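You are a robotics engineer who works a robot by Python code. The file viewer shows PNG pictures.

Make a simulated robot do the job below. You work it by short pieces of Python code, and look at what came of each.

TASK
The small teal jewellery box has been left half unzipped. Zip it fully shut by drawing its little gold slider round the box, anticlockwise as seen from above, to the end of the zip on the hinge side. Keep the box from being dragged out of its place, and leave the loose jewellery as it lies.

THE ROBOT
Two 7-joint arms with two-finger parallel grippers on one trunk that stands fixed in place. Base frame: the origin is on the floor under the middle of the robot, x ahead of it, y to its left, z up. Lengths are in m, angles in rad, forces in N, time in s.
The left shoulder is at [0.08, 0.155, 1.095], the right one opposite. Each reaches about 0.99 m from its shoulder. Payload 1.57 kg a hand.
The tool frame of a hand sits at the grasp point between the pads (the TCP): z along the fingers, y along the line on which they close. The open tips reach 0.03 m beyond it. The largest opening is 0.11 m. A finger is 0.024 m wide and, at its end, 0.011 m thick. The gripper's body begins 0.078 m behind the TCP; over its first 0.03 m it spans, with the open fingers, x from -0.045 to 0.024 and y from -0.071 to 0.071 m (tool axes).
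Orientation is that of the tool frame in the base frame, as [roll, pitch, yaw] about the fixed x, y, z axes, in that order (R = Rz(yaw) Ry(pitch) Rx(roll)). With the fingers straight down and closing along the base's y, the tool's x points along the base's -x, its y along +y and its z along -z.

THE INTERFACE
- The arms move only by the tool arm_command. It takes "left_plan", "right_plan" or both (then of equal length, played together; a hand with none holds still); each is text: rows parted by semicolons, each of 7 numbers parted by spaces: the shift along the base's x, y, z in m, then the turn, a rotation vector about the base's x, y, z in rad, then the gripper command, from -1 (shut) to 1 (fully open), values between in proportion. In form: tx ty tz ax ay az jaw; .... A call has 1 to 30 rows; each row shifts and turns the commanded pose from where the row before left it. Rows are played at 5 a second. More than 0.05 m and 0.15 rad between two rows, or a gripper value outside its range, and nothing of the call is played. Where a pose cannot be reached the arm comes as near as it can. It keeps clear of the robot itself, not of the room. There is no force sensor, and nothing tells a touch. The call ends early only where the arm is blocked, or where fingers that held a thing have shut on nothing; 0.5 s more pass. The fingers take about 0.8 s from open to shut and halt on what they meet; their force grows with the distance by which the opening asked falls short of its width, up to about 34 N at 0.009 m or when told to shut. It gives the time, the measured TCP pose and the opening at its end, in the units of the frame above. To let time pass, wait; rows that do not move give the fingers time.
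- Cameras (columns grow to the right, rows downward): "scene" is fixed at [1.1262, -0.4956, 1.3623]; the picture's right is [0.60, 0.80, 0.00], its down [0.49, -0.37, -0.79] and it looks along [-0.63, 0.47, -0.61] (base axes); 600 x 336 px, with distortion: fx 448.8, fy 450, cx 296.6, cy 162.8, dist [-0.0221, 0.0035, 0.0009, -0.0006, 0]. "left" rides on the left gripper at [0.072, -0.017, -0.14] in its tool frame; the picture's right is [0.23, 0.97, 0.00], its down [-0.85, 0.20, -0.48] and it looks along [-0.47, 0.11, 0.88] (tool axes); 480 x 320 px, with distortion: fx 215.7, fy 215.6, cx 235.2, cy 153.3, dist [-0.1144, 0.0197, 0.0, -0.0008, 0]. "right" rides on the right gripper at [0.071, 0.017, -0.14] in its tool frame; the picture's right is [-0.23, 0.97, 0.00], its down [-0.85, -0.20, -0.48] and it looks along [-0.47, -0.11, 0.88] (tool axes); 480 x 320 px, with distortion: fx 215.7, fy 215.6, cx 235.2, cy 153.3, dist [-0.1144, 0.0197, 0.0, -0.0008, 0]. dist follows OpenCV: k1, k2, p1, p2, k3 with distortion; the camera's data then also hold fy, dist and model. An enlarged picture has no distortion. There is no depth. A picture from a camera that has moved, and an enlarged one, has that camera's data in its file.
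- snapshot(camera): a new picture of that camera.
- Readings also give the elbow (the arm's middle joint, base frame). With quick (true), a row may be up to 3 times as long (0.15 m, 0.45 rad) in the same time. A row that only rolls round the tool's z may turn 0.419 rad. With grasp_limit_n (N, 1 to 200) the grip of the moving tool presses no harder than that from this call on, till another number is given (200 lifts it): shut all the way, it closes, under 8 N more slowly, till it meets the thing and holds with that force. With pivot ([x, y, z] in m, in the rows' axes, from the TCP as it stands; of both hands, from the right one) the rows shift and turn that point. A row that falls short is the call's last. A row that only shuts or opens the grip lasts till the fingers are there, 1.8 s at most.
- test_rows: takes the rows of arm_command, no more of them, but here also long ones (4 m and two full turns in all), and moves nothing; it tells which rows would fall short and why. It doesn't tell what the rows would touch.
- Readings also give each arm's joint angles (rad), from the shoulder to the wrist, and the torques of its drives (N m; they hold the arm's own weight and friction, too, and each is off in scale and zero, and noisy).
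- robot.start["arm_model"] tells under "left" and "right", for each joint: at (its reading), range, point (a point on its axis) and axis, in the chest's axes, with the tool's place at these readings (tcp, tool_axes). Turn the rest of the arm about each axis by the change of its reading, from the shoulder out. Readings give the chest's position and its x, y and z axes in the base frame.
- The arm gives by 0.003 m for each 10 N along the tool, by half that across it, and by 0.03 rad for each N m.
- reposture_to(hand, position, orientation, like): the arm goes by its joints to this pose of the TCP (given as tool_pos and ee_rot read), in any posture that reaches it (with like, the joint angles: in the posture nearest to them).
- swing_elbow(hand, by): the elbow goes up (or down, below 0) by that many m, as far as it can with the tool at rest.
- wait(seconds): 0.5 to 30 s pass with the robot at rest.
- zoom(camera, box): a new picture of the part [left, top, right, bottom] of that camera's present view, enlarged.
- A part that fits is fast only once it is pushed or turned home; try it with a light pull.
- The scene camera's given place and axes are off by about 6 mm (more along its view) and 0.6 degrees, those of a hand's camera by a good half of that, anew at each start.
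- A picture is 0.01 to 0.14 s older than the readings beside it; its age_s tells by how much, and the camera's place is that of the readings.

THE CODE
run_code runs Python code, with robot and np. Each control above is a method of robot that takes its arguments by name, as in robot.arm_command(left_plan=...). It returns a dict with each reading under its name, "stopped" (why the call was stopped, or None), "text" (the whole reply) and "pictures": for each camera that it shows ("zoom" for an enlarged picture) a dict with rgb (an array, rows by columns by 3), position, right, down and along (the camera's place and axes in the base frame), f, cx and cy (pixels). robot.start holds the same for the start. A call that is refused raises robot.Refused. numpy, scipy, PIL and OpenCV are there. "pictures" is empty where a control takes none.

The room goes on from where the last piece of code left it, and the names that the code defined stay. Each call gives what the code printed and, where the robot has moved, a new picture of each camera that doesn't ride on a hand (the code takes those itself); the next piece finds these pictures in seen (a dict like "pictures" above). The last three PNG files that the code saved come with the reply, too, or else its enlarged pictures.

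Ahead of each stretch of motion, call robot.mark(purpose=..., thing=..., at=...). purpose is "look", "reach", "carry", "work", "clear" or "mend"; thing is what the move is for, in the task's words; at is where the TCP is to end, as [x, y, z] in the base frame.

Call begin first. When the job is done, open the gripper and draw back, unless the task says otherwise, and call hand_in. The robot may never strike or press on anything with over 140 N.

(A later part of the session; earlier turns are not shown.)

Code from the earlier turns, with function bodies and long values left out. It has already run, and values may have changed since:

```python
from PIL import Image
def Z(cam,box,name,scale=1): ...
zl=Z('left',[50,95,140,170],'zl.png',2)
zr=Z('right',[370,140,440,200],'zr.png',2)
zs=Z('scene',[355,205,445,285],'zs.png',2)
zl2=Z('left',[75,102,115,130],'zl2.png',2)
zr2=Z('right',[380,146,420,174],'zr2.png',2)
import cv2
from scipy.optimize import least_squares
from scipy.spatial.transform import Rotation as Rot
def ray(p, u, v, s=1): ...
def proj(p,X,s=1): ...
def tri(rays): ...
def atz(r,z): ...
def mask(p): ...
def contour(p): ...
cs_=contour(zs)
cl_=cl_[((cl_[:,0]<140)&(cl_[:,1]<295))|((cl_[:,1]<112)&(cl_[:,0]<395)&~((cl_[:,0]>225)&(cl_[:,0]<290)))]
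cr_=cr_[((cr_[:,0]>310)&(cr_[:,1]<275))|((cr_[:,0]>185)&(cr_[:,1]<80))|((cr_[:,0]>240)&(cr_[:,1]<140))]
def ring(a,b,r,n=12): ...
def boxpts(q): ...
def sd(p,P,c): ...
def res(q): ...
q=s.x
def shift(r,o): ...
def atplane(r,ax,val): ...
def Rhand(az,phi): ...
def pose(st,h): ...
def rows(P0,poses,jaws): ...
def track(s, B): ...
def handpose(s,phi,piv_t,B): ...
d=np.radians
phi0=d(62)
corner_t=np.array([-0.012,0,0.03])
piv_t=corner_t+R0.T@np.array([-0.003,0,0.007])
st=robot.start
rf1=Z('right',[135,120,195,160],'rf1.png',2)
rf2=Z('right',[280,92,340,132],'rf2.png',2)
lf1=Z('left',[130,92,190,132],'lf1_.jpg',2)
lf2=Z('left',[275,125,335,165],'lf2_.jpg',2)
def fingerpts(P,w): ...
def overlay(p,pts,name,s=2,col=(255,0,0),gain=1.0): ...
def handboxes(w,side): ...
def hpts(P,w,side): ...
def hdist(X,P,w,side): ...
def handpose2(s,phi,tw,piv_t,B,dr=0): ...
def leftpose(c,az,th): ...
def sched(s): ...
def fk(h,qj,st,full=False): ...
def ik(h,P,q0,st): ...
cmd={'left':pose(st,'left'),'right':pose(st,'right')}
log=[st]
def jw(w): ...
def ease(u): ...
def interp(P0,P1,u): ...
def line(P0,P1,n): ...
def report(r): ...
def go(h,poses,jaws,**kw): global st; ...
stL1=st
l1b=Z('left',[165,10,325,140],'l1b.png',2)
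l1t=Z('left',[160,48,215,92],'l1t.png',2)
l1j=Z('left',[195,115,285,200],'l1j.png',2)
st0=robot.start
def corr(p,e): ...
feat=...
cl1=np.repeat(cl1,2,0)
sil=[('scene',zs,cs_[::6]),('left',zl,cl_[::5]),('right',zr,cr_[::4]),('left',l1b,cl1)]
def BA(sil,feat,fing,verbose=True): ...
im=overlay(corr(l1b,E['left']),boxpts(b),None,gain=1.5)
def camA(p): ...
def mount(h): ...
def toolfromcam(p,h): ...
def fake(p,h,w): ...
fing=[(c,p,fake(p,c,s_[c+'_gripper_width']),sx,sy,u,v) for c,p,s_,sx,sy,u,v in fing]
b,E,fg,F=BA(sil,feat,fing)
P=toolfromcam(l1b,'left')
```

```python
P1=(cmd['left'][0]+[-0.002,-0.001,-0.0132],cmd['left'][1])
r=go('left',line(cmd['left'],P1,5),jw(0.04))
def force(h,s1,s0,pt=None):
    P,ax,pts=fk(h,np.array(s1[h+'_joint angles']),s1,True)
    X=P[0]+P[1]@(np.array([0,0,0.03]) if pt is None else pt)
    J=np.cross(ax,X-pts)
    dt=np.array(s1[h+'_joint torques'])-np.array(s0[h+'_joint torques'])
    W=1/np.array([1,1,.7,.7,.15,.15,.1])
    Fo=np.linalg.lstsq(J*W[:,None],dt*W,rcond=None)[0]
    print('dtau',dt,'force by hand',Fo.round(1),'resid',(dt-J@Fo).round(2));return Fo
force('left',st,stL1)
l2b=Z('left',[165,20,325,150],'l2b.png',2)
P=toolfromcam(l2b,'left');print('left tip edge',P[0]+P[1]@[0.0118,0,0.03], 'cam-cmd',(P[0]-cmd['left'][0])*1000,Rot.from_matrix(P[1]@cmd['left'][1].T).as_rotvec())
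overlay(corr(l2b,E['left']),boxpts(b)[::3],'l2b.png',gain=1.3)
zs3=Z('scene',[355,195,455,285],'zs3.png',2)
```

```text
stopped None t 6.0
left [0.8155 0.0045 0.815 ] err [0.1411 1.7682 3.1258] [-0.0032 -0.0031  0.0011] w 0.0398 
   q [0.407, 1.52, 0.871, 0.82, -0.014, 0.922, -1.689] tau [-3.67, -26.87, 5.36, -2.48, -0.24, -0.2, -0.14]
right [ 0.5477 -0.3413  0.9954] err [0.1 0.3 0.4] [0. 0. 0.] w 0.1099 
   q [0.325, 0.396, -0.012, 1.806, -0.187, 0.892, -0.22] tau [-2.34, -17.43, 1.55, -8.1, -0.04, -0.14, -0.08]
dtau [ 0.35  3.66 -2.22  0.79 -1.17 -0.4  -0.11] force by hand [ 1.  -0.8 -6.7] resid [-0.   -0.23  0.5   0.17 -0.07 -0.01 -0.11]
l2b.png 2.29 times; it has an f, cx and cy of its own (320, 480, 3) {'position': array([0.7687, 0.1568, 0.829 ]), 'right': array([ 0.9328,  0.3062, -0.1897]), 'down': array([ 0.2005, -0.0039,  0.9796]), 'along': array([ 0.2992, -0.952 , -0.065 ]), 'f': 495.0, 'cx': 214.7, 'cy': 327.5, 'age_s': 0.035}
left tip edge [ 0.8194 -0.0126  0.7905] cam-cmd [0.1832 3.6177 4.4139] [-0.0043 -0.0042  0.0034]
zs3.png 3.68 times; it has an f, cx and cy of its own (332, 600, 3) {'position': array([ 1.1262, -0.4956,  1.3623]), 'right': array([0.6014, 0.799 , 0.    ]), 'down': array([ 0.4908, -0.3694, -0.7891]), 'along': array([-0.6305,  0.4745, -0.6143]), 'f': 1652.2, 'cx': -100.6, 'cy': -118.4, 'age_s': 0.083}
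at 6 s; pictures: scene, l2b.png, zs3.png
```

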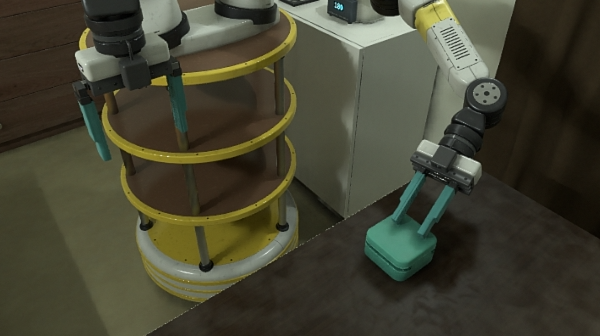

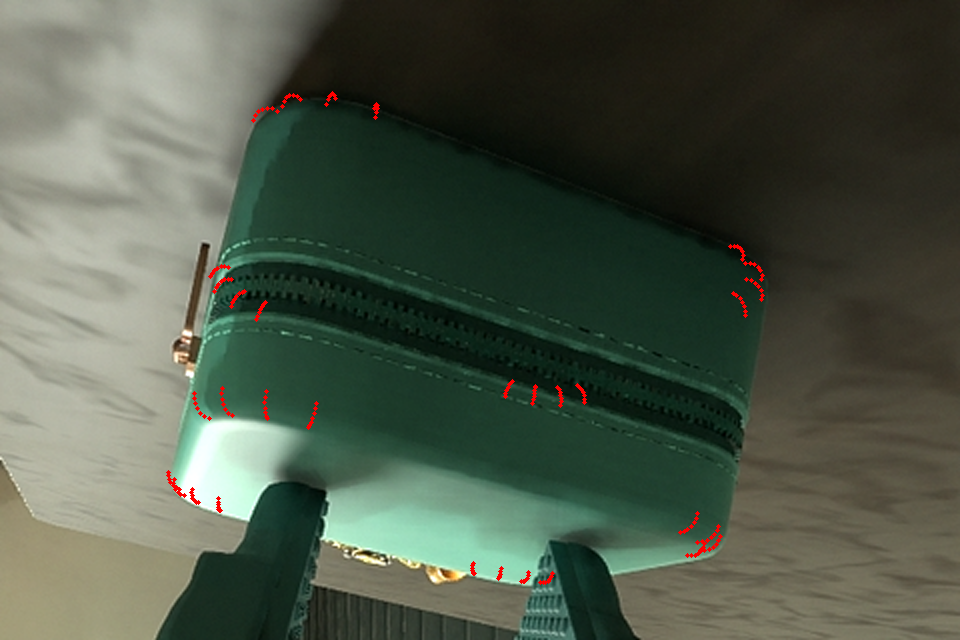

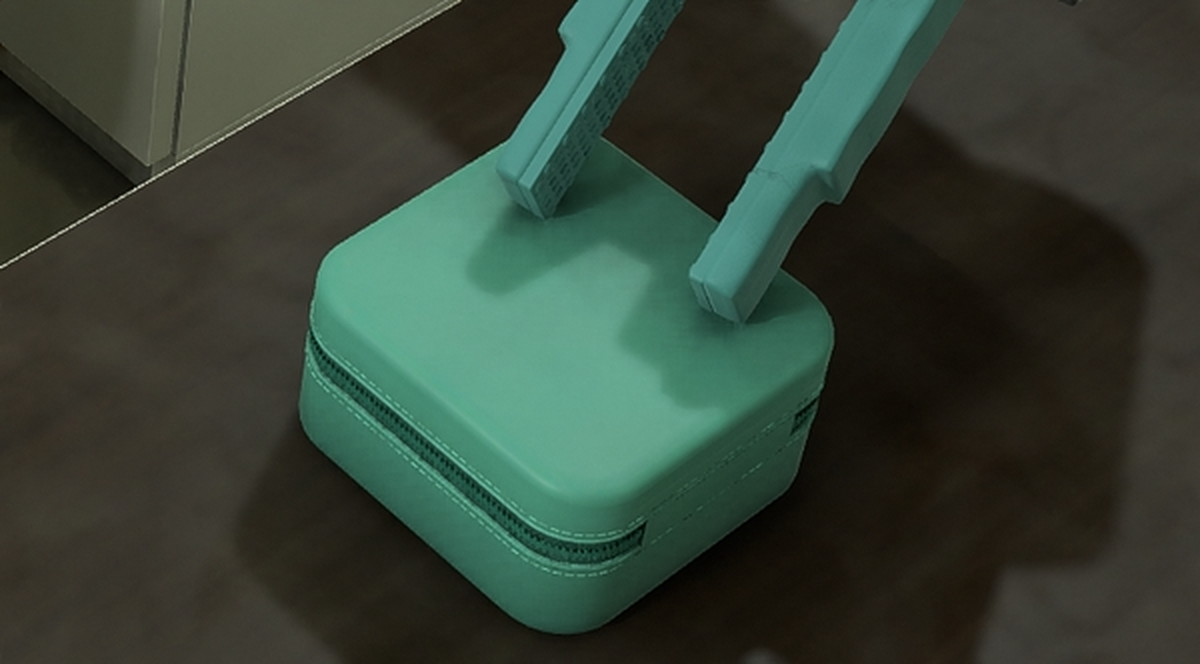

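```python
stL2=st
B=dict(c=np.array([0.8192,-0.0305]),yaw=0.003,a=0.0474,r=0.0174,z=0.7692,off=0.0032)
s0=0.0003
PG=handpose(s0,phi0,piv_t,B)
print('grasp corner',PG[0]+PG[1]@corner_t,'lower',PG[0]+PG[1]@[0.012,0,0.03])
Ppre=(PG[0]+[-0.014,0,0.006],PG[1])
n=16
path=line(cmd['right'],Ppre,n)
jr=[1+(jw(0.022)-1)*min(1,(i+1)/10) for i in range(n)]
XL=hpts(cmd['left'],0.04,'left')
for P,j in zip(path,jr):
    X=hpts(P,(j+1)*0.055,'right');m=X[:,0]>0.685
    print(round(float(X[m,2].min()),3) if m.any() else None, round(float(hdist(XL,P,(j+1)*0.055,'right')),3),end=' | ')
P2=(cmd['left'][0]+[0,0,-0.0025],cmd['left'][1])
lp=line(cmd['left'],P2,4)+[P2]*(n-4)
kw=dict(left_plan=rows(cmd['left'],lp,jw(0.04)),right_plan=rows(cmd['right'],path,jr))
t=robot.test_rows(**kw)['text'];print(t)
if 'every row' in t:
    robot.mark(purpose='reach',thing='gold slider (its pull tab)',at=[float(x) for x in PG[0]])
    r=robot.arm_command(**kw);cmd['left']=P2;cmd['right']=Ppre;st=r;log.append(r);report(r)
    force('left',st,stL1)
    stR1=st
    r1=robot.snapshot(camera='right')['pictures']['right']
    overlay(corr(r1,E['right']),np.r_[boxpts(b)[::5],list(F.values())],'r1.png',gain=1.3)
    l3=Z('left',[140,40,230,110],'l3.png',2)
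```

```text
grasp corner [ 0.7716 -0.0309  0.7622] lower [ 0.7603 -0.031   0.741 ]
None 0.368 | None 0.358 | None 0.34 | None 0.316 | None 0.287 | None 0.255 | None 0.221 | None 0.186 | None 0.152 | 0.82 0.12 | 0.794 0.09 | 0.779 0.067 | 0.766 0.05 | 0.756 0.04 | 0.749 0.036 | 0.747 0.036 | every row is in reach
stopped None t 10.3
left [0.8176 0.0049 0.8156] err [2.2411 2.1682 6.2258] [-0.0118 -0.0058  0.0038] w 0.0398 
   q [0.405, 1.527, 0.874, 0.808, -0.01, 0.929, -1.695] tau [-3.03, -22.76, 3.36, -1.53, -1.41, -0.19, -0.06]
right [ 0.7234 -0.0286  0.7717] err [-2.0792  2.4392  0.0112] [ 0.0017 -0.0019 -0.0004] w 0.0222 
   q [-0.506, 1.215, -0.346, 1.915, 0.288, -0.944, 0.161] tau [-2.59, -23.29, -2.13, -3.66, 0.03, -1.26, -0.11]
dtau [ 0.99  7.77 -4.22  1.74 -2.34 -0.39 -0.03] force by hand [  0.4  -1.1 -12.6] resid [ 0.21  0.05  1.19  0.16 -0.12 -0.01 -0.03]
l3.png 4.20 times; it has an f, cx and cy of its own (320, 480, 3) {'position': array([0.7692, 0.1562, 0.8271]), 'right': array([ 0.933 ,  0.3052, -0.1909]), 'down': array([0.1994, 0.0034, 0.9799]), 'along': array([ 0.2998, -0.9522, -0.0577]), 'f': 905.0, 'cx': 461.8, 'cy': 502.5, 'age_s': 0.033}
at 10 s; pictures: scene, r1.png, l3.png
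```

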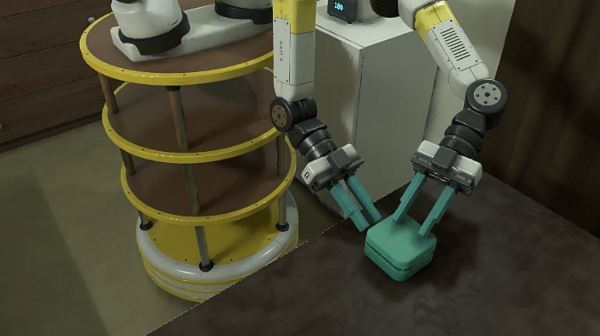

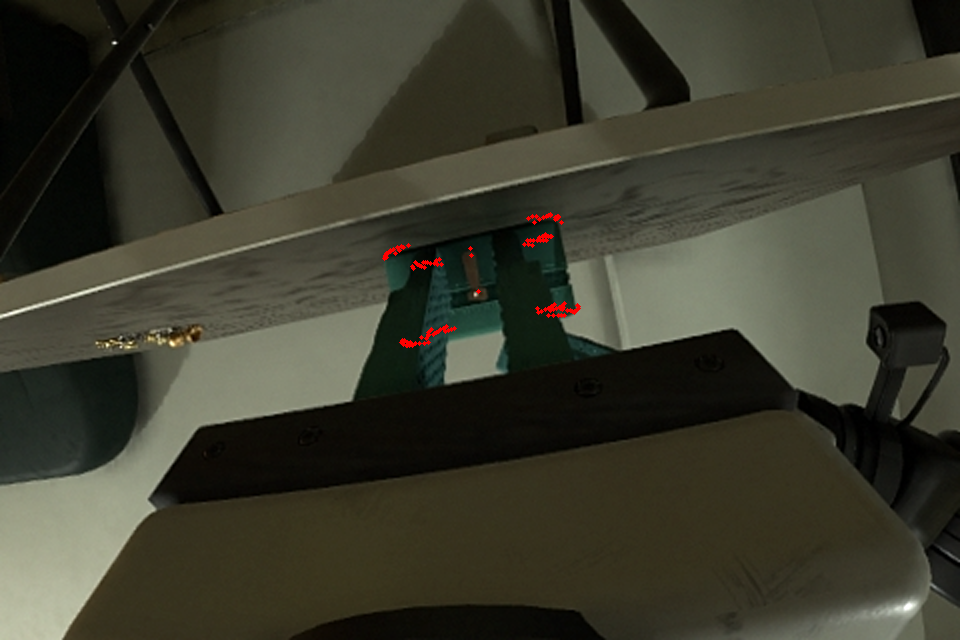

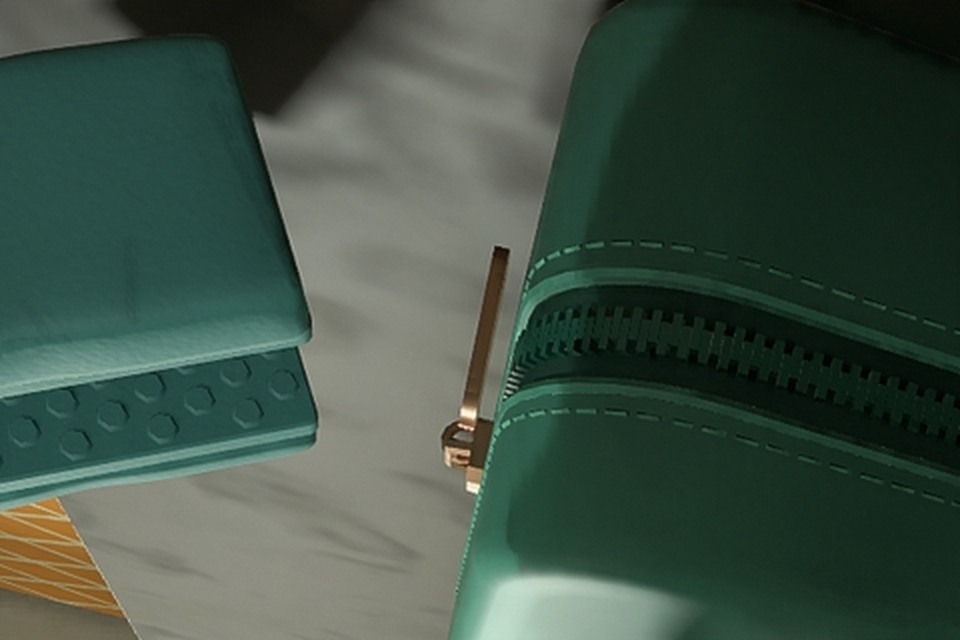

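```python
r1z=Z('right',[197,112,277,165],'r1z.png',2)
PR=toolfromcam(r1z,'right');print('cam-tool',PR[0],(PR[0]-cmd['right'][0])*1000,Rot.from_matrix(PR[1]@cmd['right'][1].T).as_rotvec())
def tips(P,w): return np.array([[x,sy*(w/2+0.0008),0.0298] for x in(-.0119,.0119) for sy in(-1,1)])@P[1].T+P[0]
print(tips(PR,0.022))
overlay(corr(r1z,E['right']),np.r_[tips(PR,0.022),list(F.values())],'r1z.png',gain=2.2)
l3c=corr(l3,E['left'])
overlay(l3c,np.r_[tips(PR,0.022),list(F.values())],'l3.png',gain=1.6)
yc=PR[0][1]
print('far finger pad corner',atplane(ray(l3c,318,424,2),1,yc-0.0118))
print('near finger outer corner',atplane(ray(l3c,312,330,2),1,yc+0.015))
print('tab end',atplane(ray(l3c,502,248,2),1,-0.0307),'pivot',atplane(ray(l3c,462,447,2),1,-0.0307))
print('wall',atplane(ray(l3c,560,140,2),1,0.0),atplane(ray(l3c,450,630,2),1,-0.055))
```

```text
r1z.png 5.95 times; it has an f, cx and cy of its own (320, 480, 3) {'position': array([ 0.567 , -0.0141,  0.7748]), 'right': array([0.1029, 0.9741, 0.2011]), 'down': array([-0.022 , -0.1999,  0.9795]), 'along': array([ 0.9945, -0.1053,  0.0008]), 'f': 1283.0, 'cx': 228.8, 'cy': 248.9, 'age_s': 0.024}
cam-tool [ 0.7242 -0.0303  0.7725] [-1.241   0.7532  0.8077] [ 0.0007 -0.0019  0.0003]
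[[ 0.7562 -0.042   0.7691]
 [ 0.7561 -0.0184  0.7691]
 [ 0.745  -0.042   0.748 ]
 [ 0.745  -0.0184  0.748 ]]
far finger pad corner [ 0.7548 -0.0421  0.7672]
near finger outer corner [ 0.7546 -0.0153  0.7669]
tab end [ 0.7691 -0.0307  0.7478] pivot [ 0.7694 -0.0307  0.7687]
wall [0.772  0.     0.7499] [ 0.7722 -0.055   0.782 ]
at 10 s; pictures: r1z.png, l3.png
```

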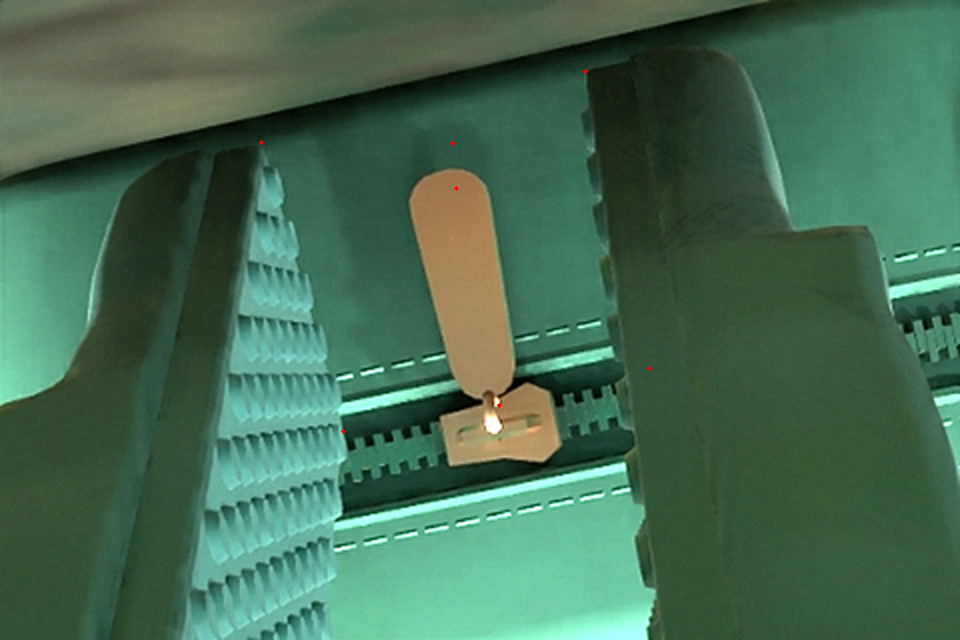

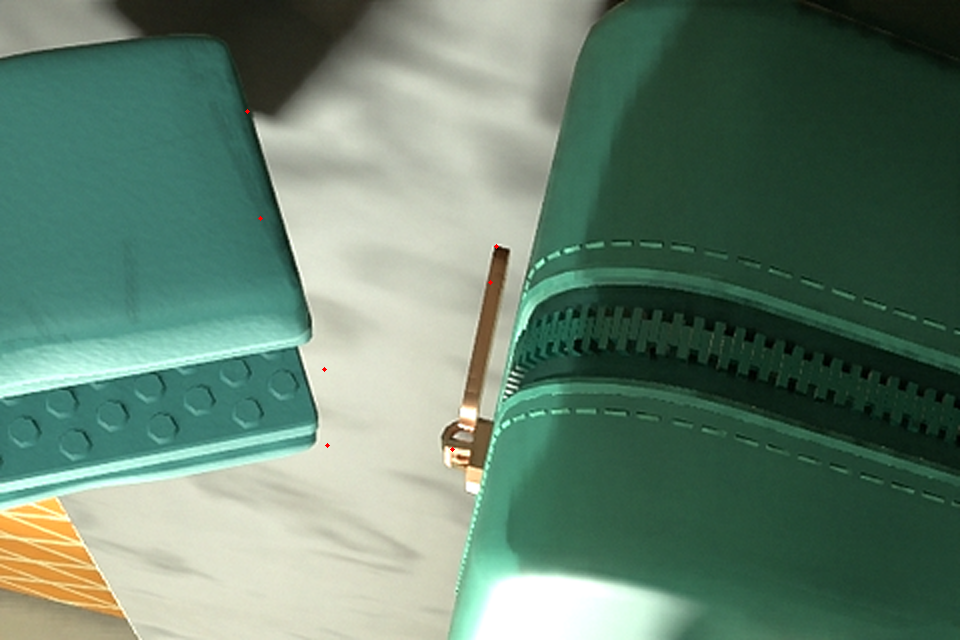

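```python
rc=corr(r1z,E['right'])
tabc=atplane(ray(rc,468,290,2),0,0.7562+0.0173-0.0038);print('tab',tabc,'pivot',atplane(ray(rc,496,426,2),0,0.770))
print('widths',atplane(ray(rc,410,205,2),0,0.7697)-atplane(ray(rc,488,190,2),0,0.7697),atplane(ray(rc,453,375,2),0,0.7697)-atplane(ray(rc,515,362,2),0,0.7697),'body',atplane(ray(rc,446,440,2),0,0.771),atplane(ray(rc,556,417,2),0,0.771))
dy=tabc[1]-PR[0][1];print(dy)
PG=(cmd['right'][0]+[0.0166,dy,-0.0054],cmd['right'][1])
r=go('right',line(cmd['right'],PG,6),jw(0.022))
stR2=st
force('right',st,stR1)
def look(tag,lbox=[140,40,230,110],rbox=[197,112,277,165]):
    a=robot.zoom(camera='left',box=lbox)['pictures']['zoom'];c=robot.zoom(camera='right',box=rbox)['pictures']['zoom']
    overlay(a,None,f'l{tag}.png',gain=1.6);overlay(c,None,f'r{tag}.png',gain=2)
    P=toolfromcam(c,'right');print('cam-tool',P[0],(P[0]-cmd['right'][0])*1000,Rot.from_matrix(P[1]@cmd['right'][1].T).as_rotvec())
    return a,c
l4,r4=look('4')
```

```text
tab [ 0.7697 -0.0316  0.7595] pivot [ 0.77   -0.0316  0.7707]
widths [ 0.     -0.0064 -0.0002] [ 0.     -0.0051  0.    ] body [ 0.771  -0.0359  0.771 ] [ 0.771  -0.0268  0.7709]
-0.0013144841722423847
stopped None t 11.8
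left [0.8176 0.0049 0.8156] err [2.2411 2.1682 6.2258] [-0.0118 -0.0058  0.0038] w 0.0398 
   q [0.405, 1.527, 0.874, 0.808, -0.01, 0.929, -1.695] tau [-2.76, -22.35, 2.05, -2.03, -1.3, -0.2, -0.03]
right [ 0.7393 -0.0319  0.7657] err [-2.7792  0.4536 -0.5888] [ 0.0017 -0.0019  0.0008] w 0.0222 
   q [-0.487, 1.234, -0.347, 1.857, 0.279, -0.909, 0.155] tau [-3.01, -23.11, -1.92, -3.68, 0.02, -1.34, -0.05]
dtau [-0.42  0.18  0.21 -0.02 -0.01 -0.08  0.06] force by hand [-0.5  0.2  0.5] resid [-0.19  0.36  0.08 -0.05  0.03 -0.02  0.06]
cam-tool [ 0.7403 -0.0337  0.7656] [-1.7978 -1.3395 -0.6389] [ 0.0021 -0.0005 -0.003 ]
at 12 s; pictures: scene, l4.png, r4.png
```

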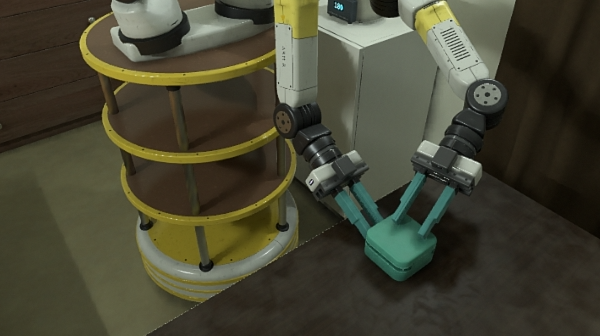

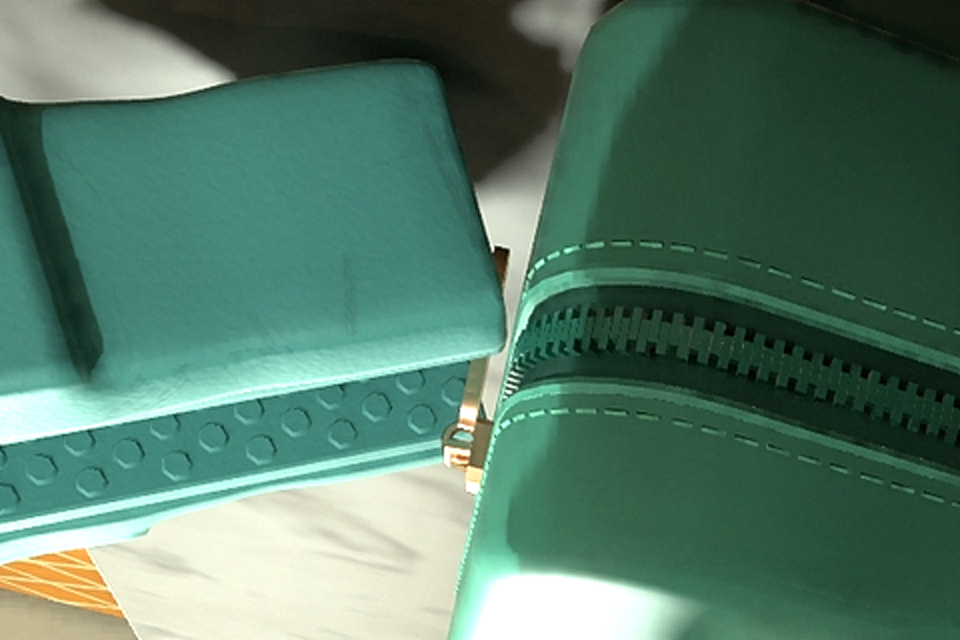

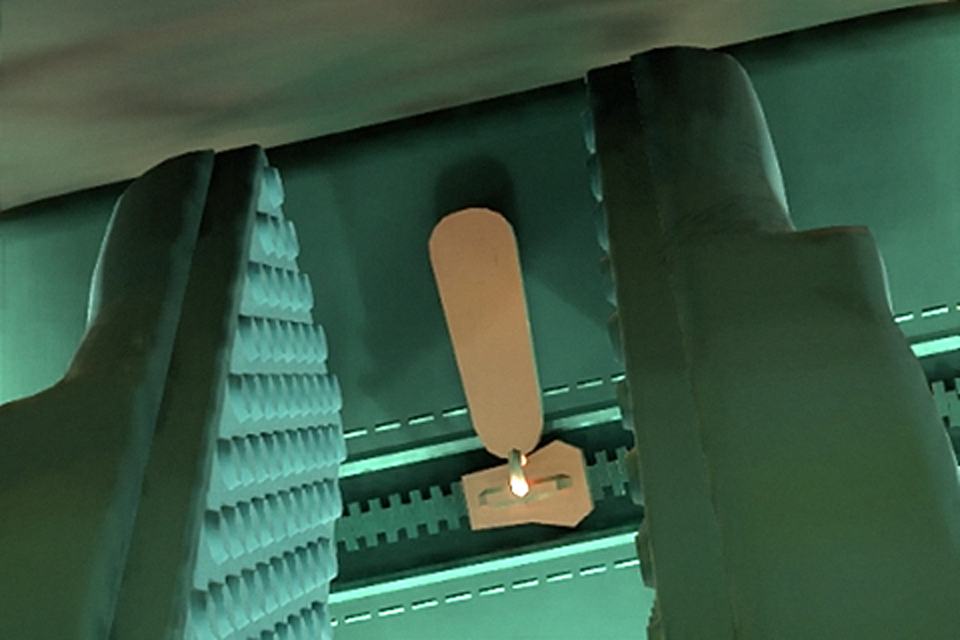

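```python
print('near finger outer corner',atplane(ray(l3c,505,335,2),1,yc-0.0013+0.015))
def intool(p,h='right'):
    # camera expressed in the tool frame
    t,A=mount(h);o=dict(p);o['position']=t;o['right'],o['down'],o['along']=A.T
    return corr(o,E[h])
def inworld(p,P):
    o=intool(p);o['position']=P[0]+P[1]@o['position']
    for k in('right','down','along'): o[k]=P[1]@o[k]
    return o
rc=inworld(r4,cmd['right']);cw=cmd['right'][0]+cmd['right'][1]@corner_t
print('corner',cw,'tab rel corner',atplane(ray(rc,493,340,2),0,cw[0]-0.003)-cw,'pivot',atplane(ray(rc,522,490,2),0,cw[0]-0.0023)-cw)
l4z=Z('left',[165,62,205,98],'l4z.png',2);overlay(l4z,None,'l4z.png',gain=1.6)
```

```text
near finger outer corner [ 0.771  -0.0166  0.7616]
corner [ 0.7742 -0.0323  0.7628] tab rel corner [-0.003   0.001  -0.0043] pivot [-0.0023  0.0008  0.0071]
l4z.png 8.29 times; it has an f, cx and cy of its own (320, 480, 3) {'position': array([0.7693, 0.1561, 0.8271]), 'right': array([ 0.933 ,  0.3053, -0.1909]), 'down': array([0.1994, 0.0034, 0.98  ]), 'along': array([ 0.2998, -0.9522, -0.0577]), 'f': 1788.7, 'cx': 667.3, 'cy': 782.8, 'age_s': 0.026}
at 12 s; pictures: l4z.png
```

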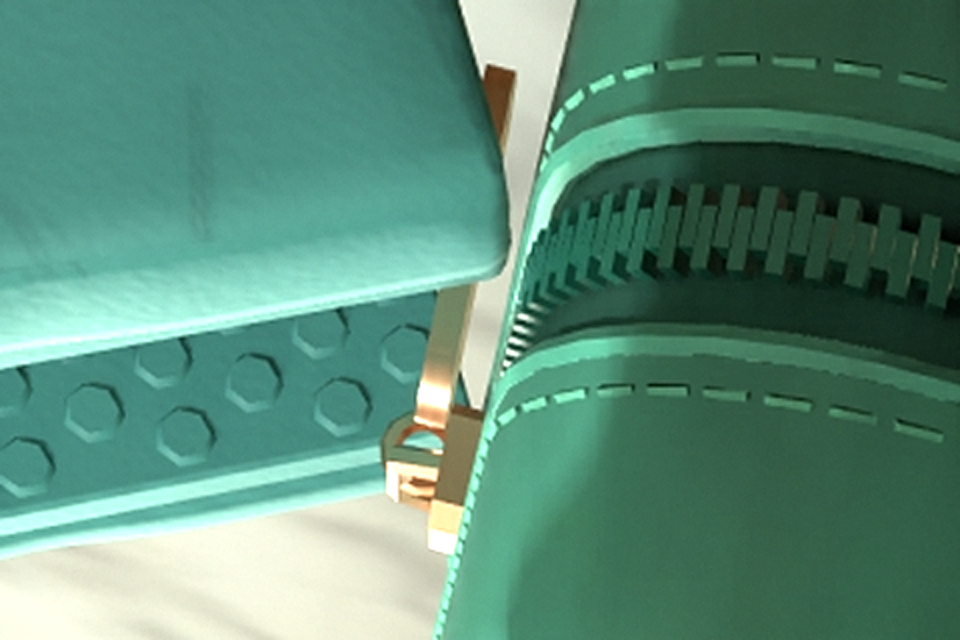

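```python
PG=(cmd['right'][0]+[0.0004,0.0009,0],cmd['right'][1])
r=go('right',[PG,PG],[jw(0.022),-1],grasp_limit_n=20)
stR3=st
force('right',st,stR1)
l5,r5=look('5',lbox=[160,56,210,100],rbox=[207,122,267,162])
```

```text
stopped None t 13.7
left [0.8176 0.0049 0.8156] err [2.2411 2.1682 6.2258] [-0.0118 -0.0058  0.0038] w 0.0398 
   q [0.405, 1.527, 0.874, 0.808, -0.01, 0.929, -1.695] tau [-3.71, -23.15, 2.42, -1.32, -1.35, -0.22, -0.02]
right [ 0.7411 -0.0301  0.7664] err [-1.3792  1.3536  0.1112] [-0.0017  0.0041  0.0014] w 0.0047 
   q [-0.49, 1.23, -0.349, 1.855, 0.281, -0.899, 0.15] tau [-2.89, -23.92, -2.51, -4.11, 0.28, -1.55, -0.1]
dtau [-0.3  -0.63 -0.38 -0.45  0.25 -0.29  0.01] force by hand [-0.  -0.7  1.4] resid [-0.59  0.22  0.2  -0.19  0.07  0.01  0.01]
cam-tool [ 0.7415 -0.0324  0.7669] [-0.9642 -0.9201  0.5873] [-0.0024  0.0036 -0.0002]
at 14 s; pictures: scene, l5.png, r5.png
```

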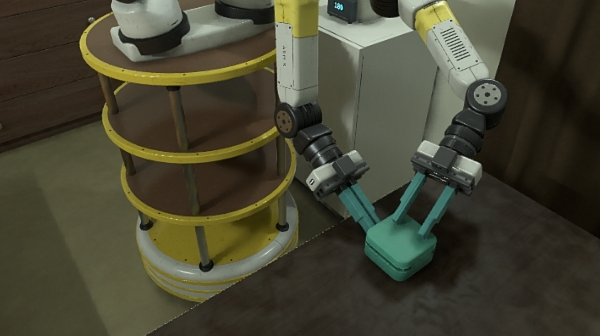

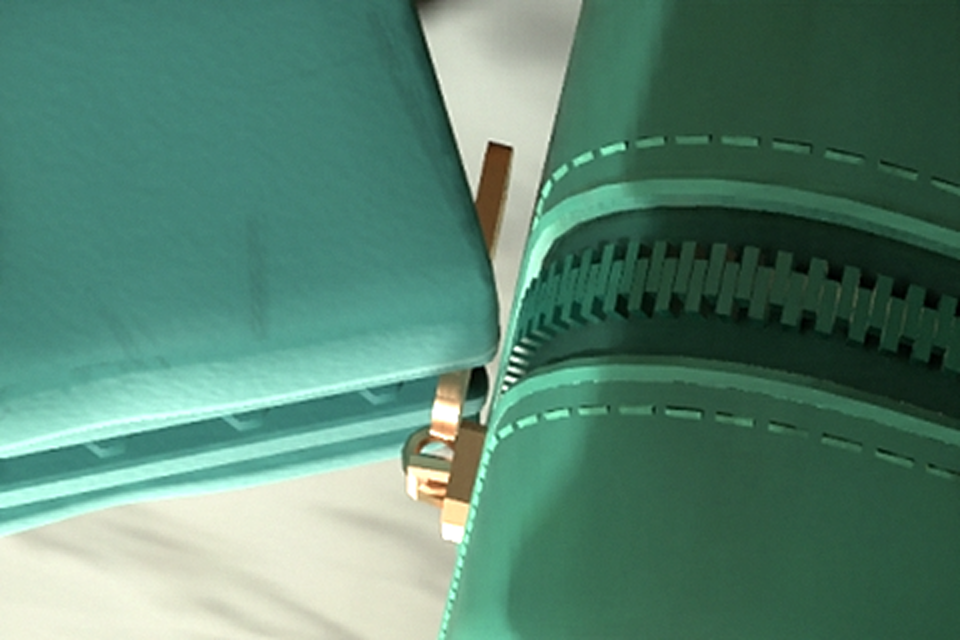

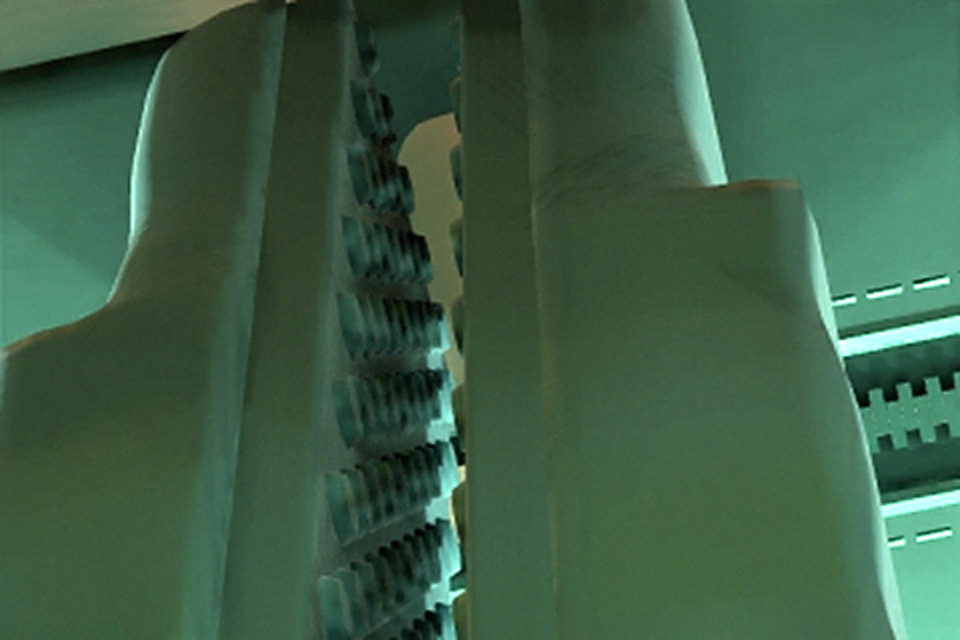

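```python
cw=cmd['right'][0]+cmd['right'][1]@corner_t
pv=cw+[-0.0025,0,0.0068]
piv_t=cmd['right'][1].T@(pv-cmd['right'][0]);print(pv,piv_t)
B=dict(c=np.zeros(2),yaw=0.003,a=0.0474,r=0.0174,z=pv[2],off=0.0029)
s0=0.0006
B['c']=(cmd['right'][0]-handpose(s0,phi0,piv_t,B)[0])[:2];print(B)
f=B['a']-B['r'];arc=np.pi/2*B['r']
Pend=handpose2(3*f+2*arc+0.002,d(-18),0,piv_t,B)
robot.mark(purpose='work',thing='gold slider, drawn anticlockwise round the box to the end of the zip',at=[float(x) for x in Pend[0]])
path=[handpose(s0,d(62-27*ease((i+1)/7)),piv_t,B) for i in range(7)]
r=go('right',path,-1)
stR4=st
force('left',st,stL1)
l6,r6=look('6',lbox=[160,56,210,100],rbox=[197,112,277,165])
```

```text
[ 0.7721 -0.0314  0.7696] [-0.0168  0.      0.0246]
{'c': array([ 0.8224, -0.0306]), 'yaw': 0.003, 'a': 0.0474, 'r': 0.0174, 'z': np.float64(0.7696000000000001), 'off': 0.0029}
stopped None t 15.6
left [0.8177 0.0048 0.8156] err [2.3411 2.0682 6.2258] [-0.0118 -0.0058  0.0038] w 0.0398 
   q [0.405, 1.527, 0.874, 0.808, -0.01, 0.929, -1.695] tau [-2.9, -22.57, 2.72, -1.17, -1.33, -0.17, -0.11]
right [ 0.744  -0.0309  0.7804] err [-0.2045  0.5485  0.3022] [-0.0013 -0.0041 -0.0003] w 0.0046 
   q [-0.447, 1.061, -0.344, 1.707, 0.213, -0.154, 0.086] tau [-2.66, -23.62, -1.65, -5.26, 0.0, -0.7, -0.09]
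dtau [ 1.12  7.96 -4.86  2.1  -2.26 -0.37 -0.08] force by hand [  0.3  -1.3 -12.8] resid [ 0.51  0.08  0.56  0.39 -0.04 -0.02 -0.08]
cam-tool [ 0.7432 -0.0322  0.7795] [-0.9985 -0.7875 -0.5816] [-0.0024 -0.0025  0.0002]
at 16 s; pictures: scene, l6.png, r6.png
```

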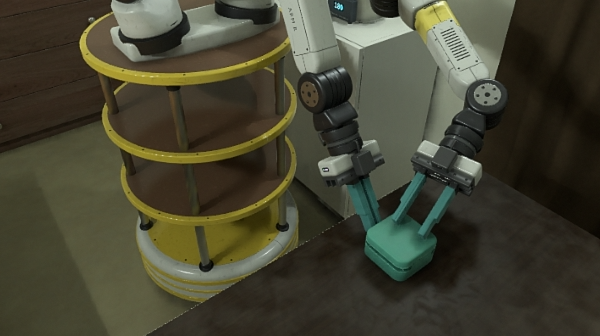

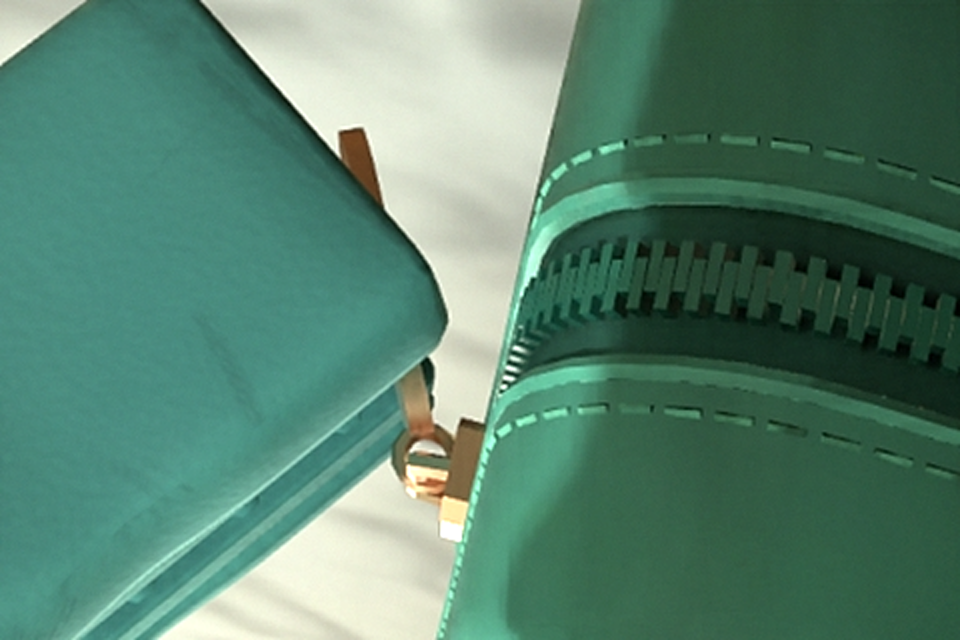

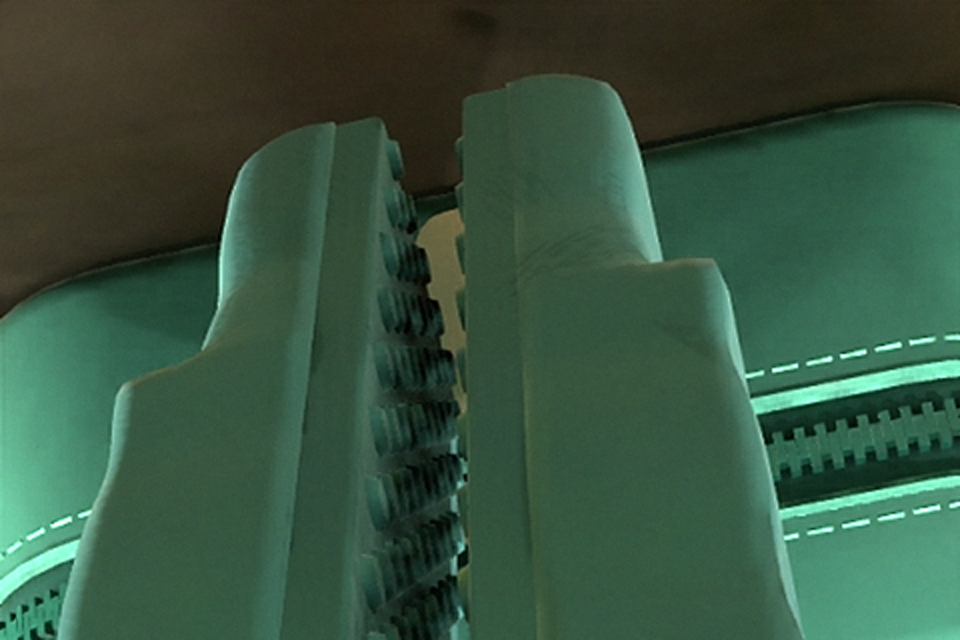

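```python
def sched(s):
    ph=np.interp(s,[s0,f,f+arc,3*f+arc,3*f+1.7*arc],[35,25,10,-4,-19])
    tw=np.interp(s,[f+arc,3*f+arc,3*f+1.3*arc,3*f+2*arc],[0,12,12,0])
    return d(ph),d(tw)
Sx=[s0+(0.026-s0)*ease((i+1)/8) for i in range(8)]
path=[handpose2(s,*sched(s),piv_t,B) for s in Sx]
XL=hpts(pose(st,'left'),0.04,'left')
print([round(float(hdist(XL,P,0.005,'right')),3) for P in path])
r=go('right',path,-1);scur=Sx[-1]
force('left',st,stL1)
l7,r7=look('7',lbox=[160,62,210,106],rbox=[197,112,277,165])
zs4=Z('scene',[345,195,455,285],'zs4.png',2)
```

```text
[0.025, 0.025, 0.026, 0.028, 0.029, 0.032, 0.034, 0.034]
stopped None t 17.5
left [0.8177 0.0048 0.8156] err [2.3411 2.0682 6.2258] [-0.0118 -0.0058  0.0038] w 0.0398 
   q [0.405, 1.527, 0.874, 0.81, -0.01, 0.929, -1.695] tau [-4.35, -23.06, 2.65, -1.5, -1.29, -0.17, -0.05]
right [ 0.745  -0.0566  0.7839] err [-1.1742  0.2427 -0.2693] [ 0.0014 -0.0019  0.0023] w 0.0046 
   q [-0.36, 1.037, -0.309, 1.613, 0.168, 0.089, 0.047] tau [-3.45, -24.27, -1.42, -6.91, -0.08, -1.05, 0.01]
dtau [-0.33  7.47 -4.93  1.77 -2.22 -0.37 -0.02] force by hand [  0.6  -1.9 -12.8] resid [-0.5  -0.47  0.3  -0.08 -0.08  0.   -0.02]
cam-tool [ 0.7453 -0.0583  0.7836] [-0.8854 -1.4518 -0.564 ] [ 0.0015 -0.0042  0.0014]
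zs4.png 3.68 times; it has an f, cx and cy of its own (332, 600, 3) {'position': array([ 1.1262, -0.4956,  1.3623]), 'right': array([0.6014, 0.799 , 0.    ]), 'down': array([ 0.4908, -0.3694, -0.7891]), 'along': array([-0.6305,  0.4745, -0.6143]), 'f': 1652.2, 'cx': -82.1, 'cy': -118.4, 'age_s': 0.049}
at 18 s; pictures: scene, l7.png, r7.png, zs4.png
```

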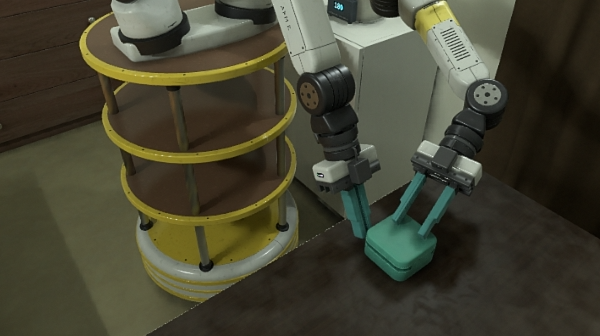

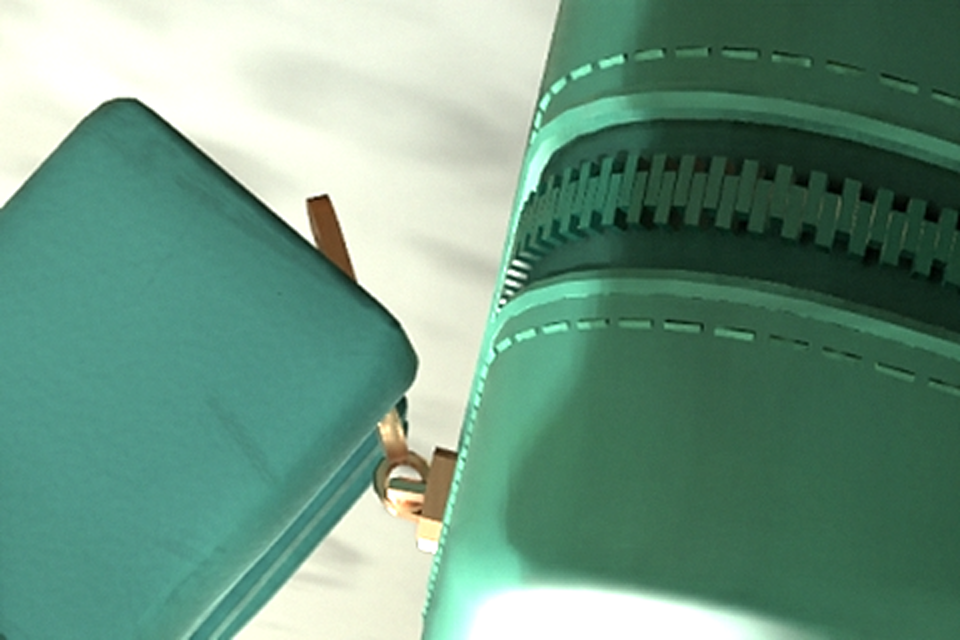

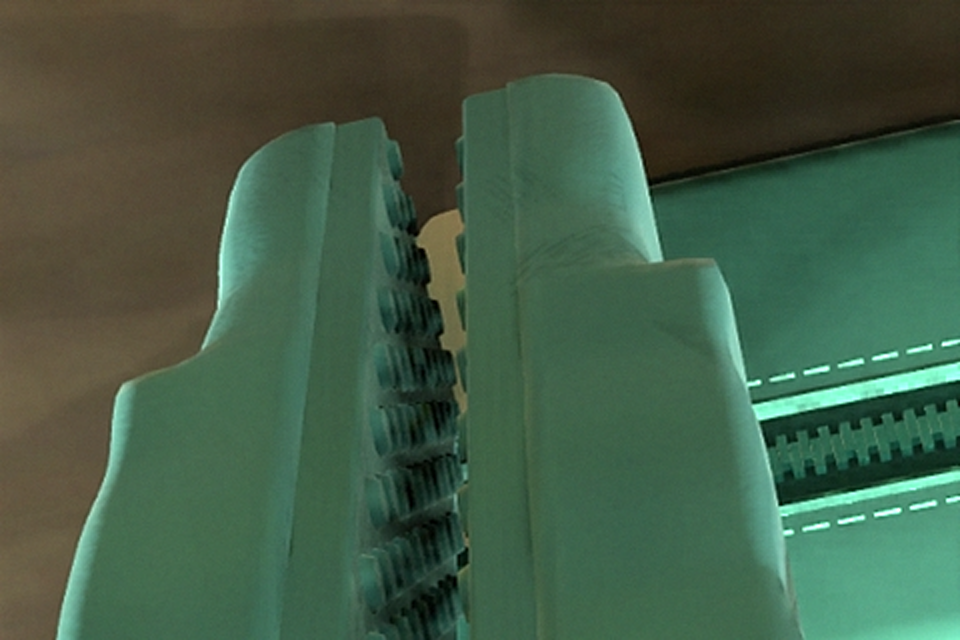

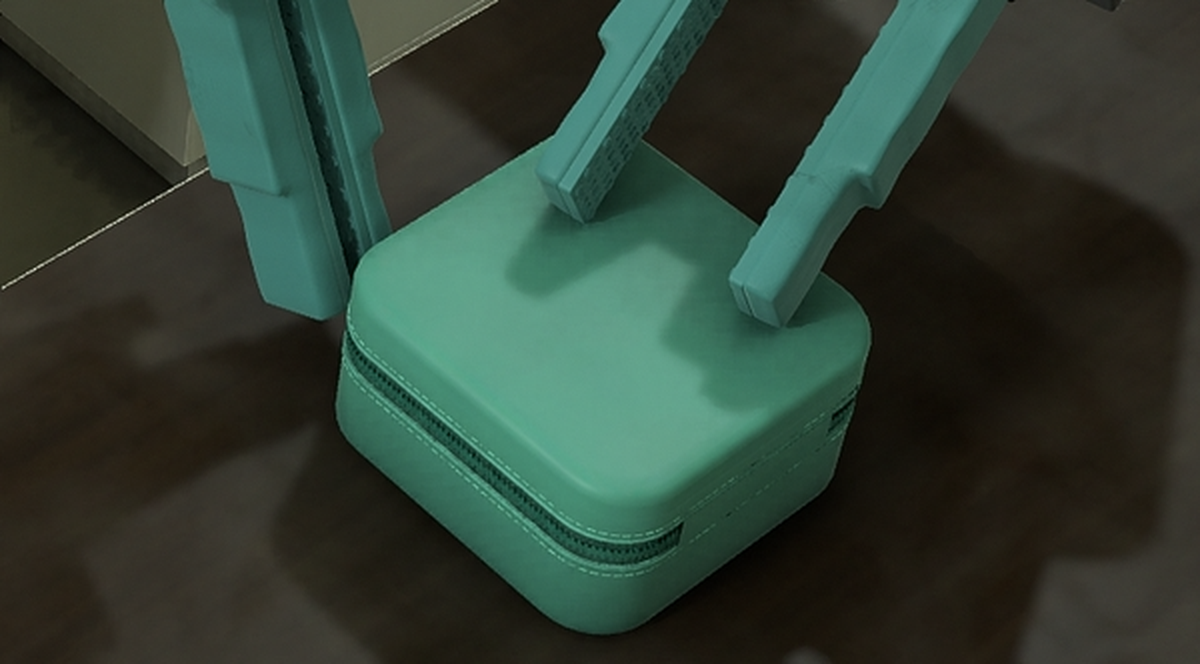

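```python
def seg(sa,sb,n,fn=None):
    fn=fn or (lambda s: handpose2(s,*sched(s),piv_t,B))
    ss=np.linspace(sa,sb,300);Ps=[fn(s) for s in ss]
    c=[0]
    for i in range(1,300):
        c.append(c[-1]+np.hypot((ss[i]-ss[i-1])/0.005,Rot.from_matrix(Ps[i][1]@Ps[i-1][1].T).magnitude()/0.1))
    c=np.array(c)/c[-1]
    w=np.minimum(1,np.minimum(np.arange(n)+0.6,n-np.arange(n)-0.4)/2.5);u=np.cumsum(w)/w.sum()
    return [fn(s) for s in np.interp(u,c,ss)]
s1=f+arc+0.005
path=seg(scur,s1,20)
t=robot.test_rows(right_plan=rows(cmd['right'],path,-1))['text'];print(t)
if 'every row' in t:
    r=go('right',path,-1);scur=s1
    force('left',st,stL1)
    l8,r8=look('8',lbox=[165,20,325,150],rbox=[177,112,317,205])
    zs5=Z('scene',[345,215,425,285],'zs5.png',2);overlay(zs5,None,'zs5.png',gain=1.6)
```

```text
every row is in reach
stopped None t 21.8
left [0.8177 0.0044 0.8156] err [2.3411 1.6682 6.2258] [-0.0118 -0.0058  0.0038] w 0.0398 
   q [0.405, 1.525, 0.874, 0.812, -0.01, 0.927, -1.695] tau [-2.79, -22.57, 2.11, -1.81, -1.39, -0.25, -0.06]
right [ 0.796  -0.1002  0.7919] err [-1.2397  1.1906  0.5792] [0.0069 0.0001 0.0011] w 0.0043 
   q [0.117, 1.3, 0.339, 0.806, -0.374, 1.059, -1.417] tau [-3.31, -29.23, 3.44, -7.68, 0.13, -0.43, -0.04]
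dtau [ 1.23  7.96 -5.47  1.46 -2.32 -0.45 -0.03] force by hand [  0.5  -0.7 -13. ] resid [ 0.14  0.14  0.19  0.02 -0.01 -0.   -0.03]
cam-tool [ 0.7965 -0.1038  0.7907] [-0.6943 -2.3963 -0.5952] [ 0.0064  0.0011 -0.0005]
zs5.png 4.73 times; it has an f, cx and cy of its own (332, 600, 3) {'position': array([ 1.1262, -0.4956,  1.3623]), 'right': array([0.6014, 0.799 , 0.    ]), 'down': array([ 0.4908, -0.3694, -0.7891]), 'along': array([-0.6305,  0.4745, -0.6143]), 'f': 2123.7, 'cx': -119.5, 'cy': -246.6, 'age_s': 0.064}
at 22 s; pictures: scene, l8.png, r8.png, zs5.png
```

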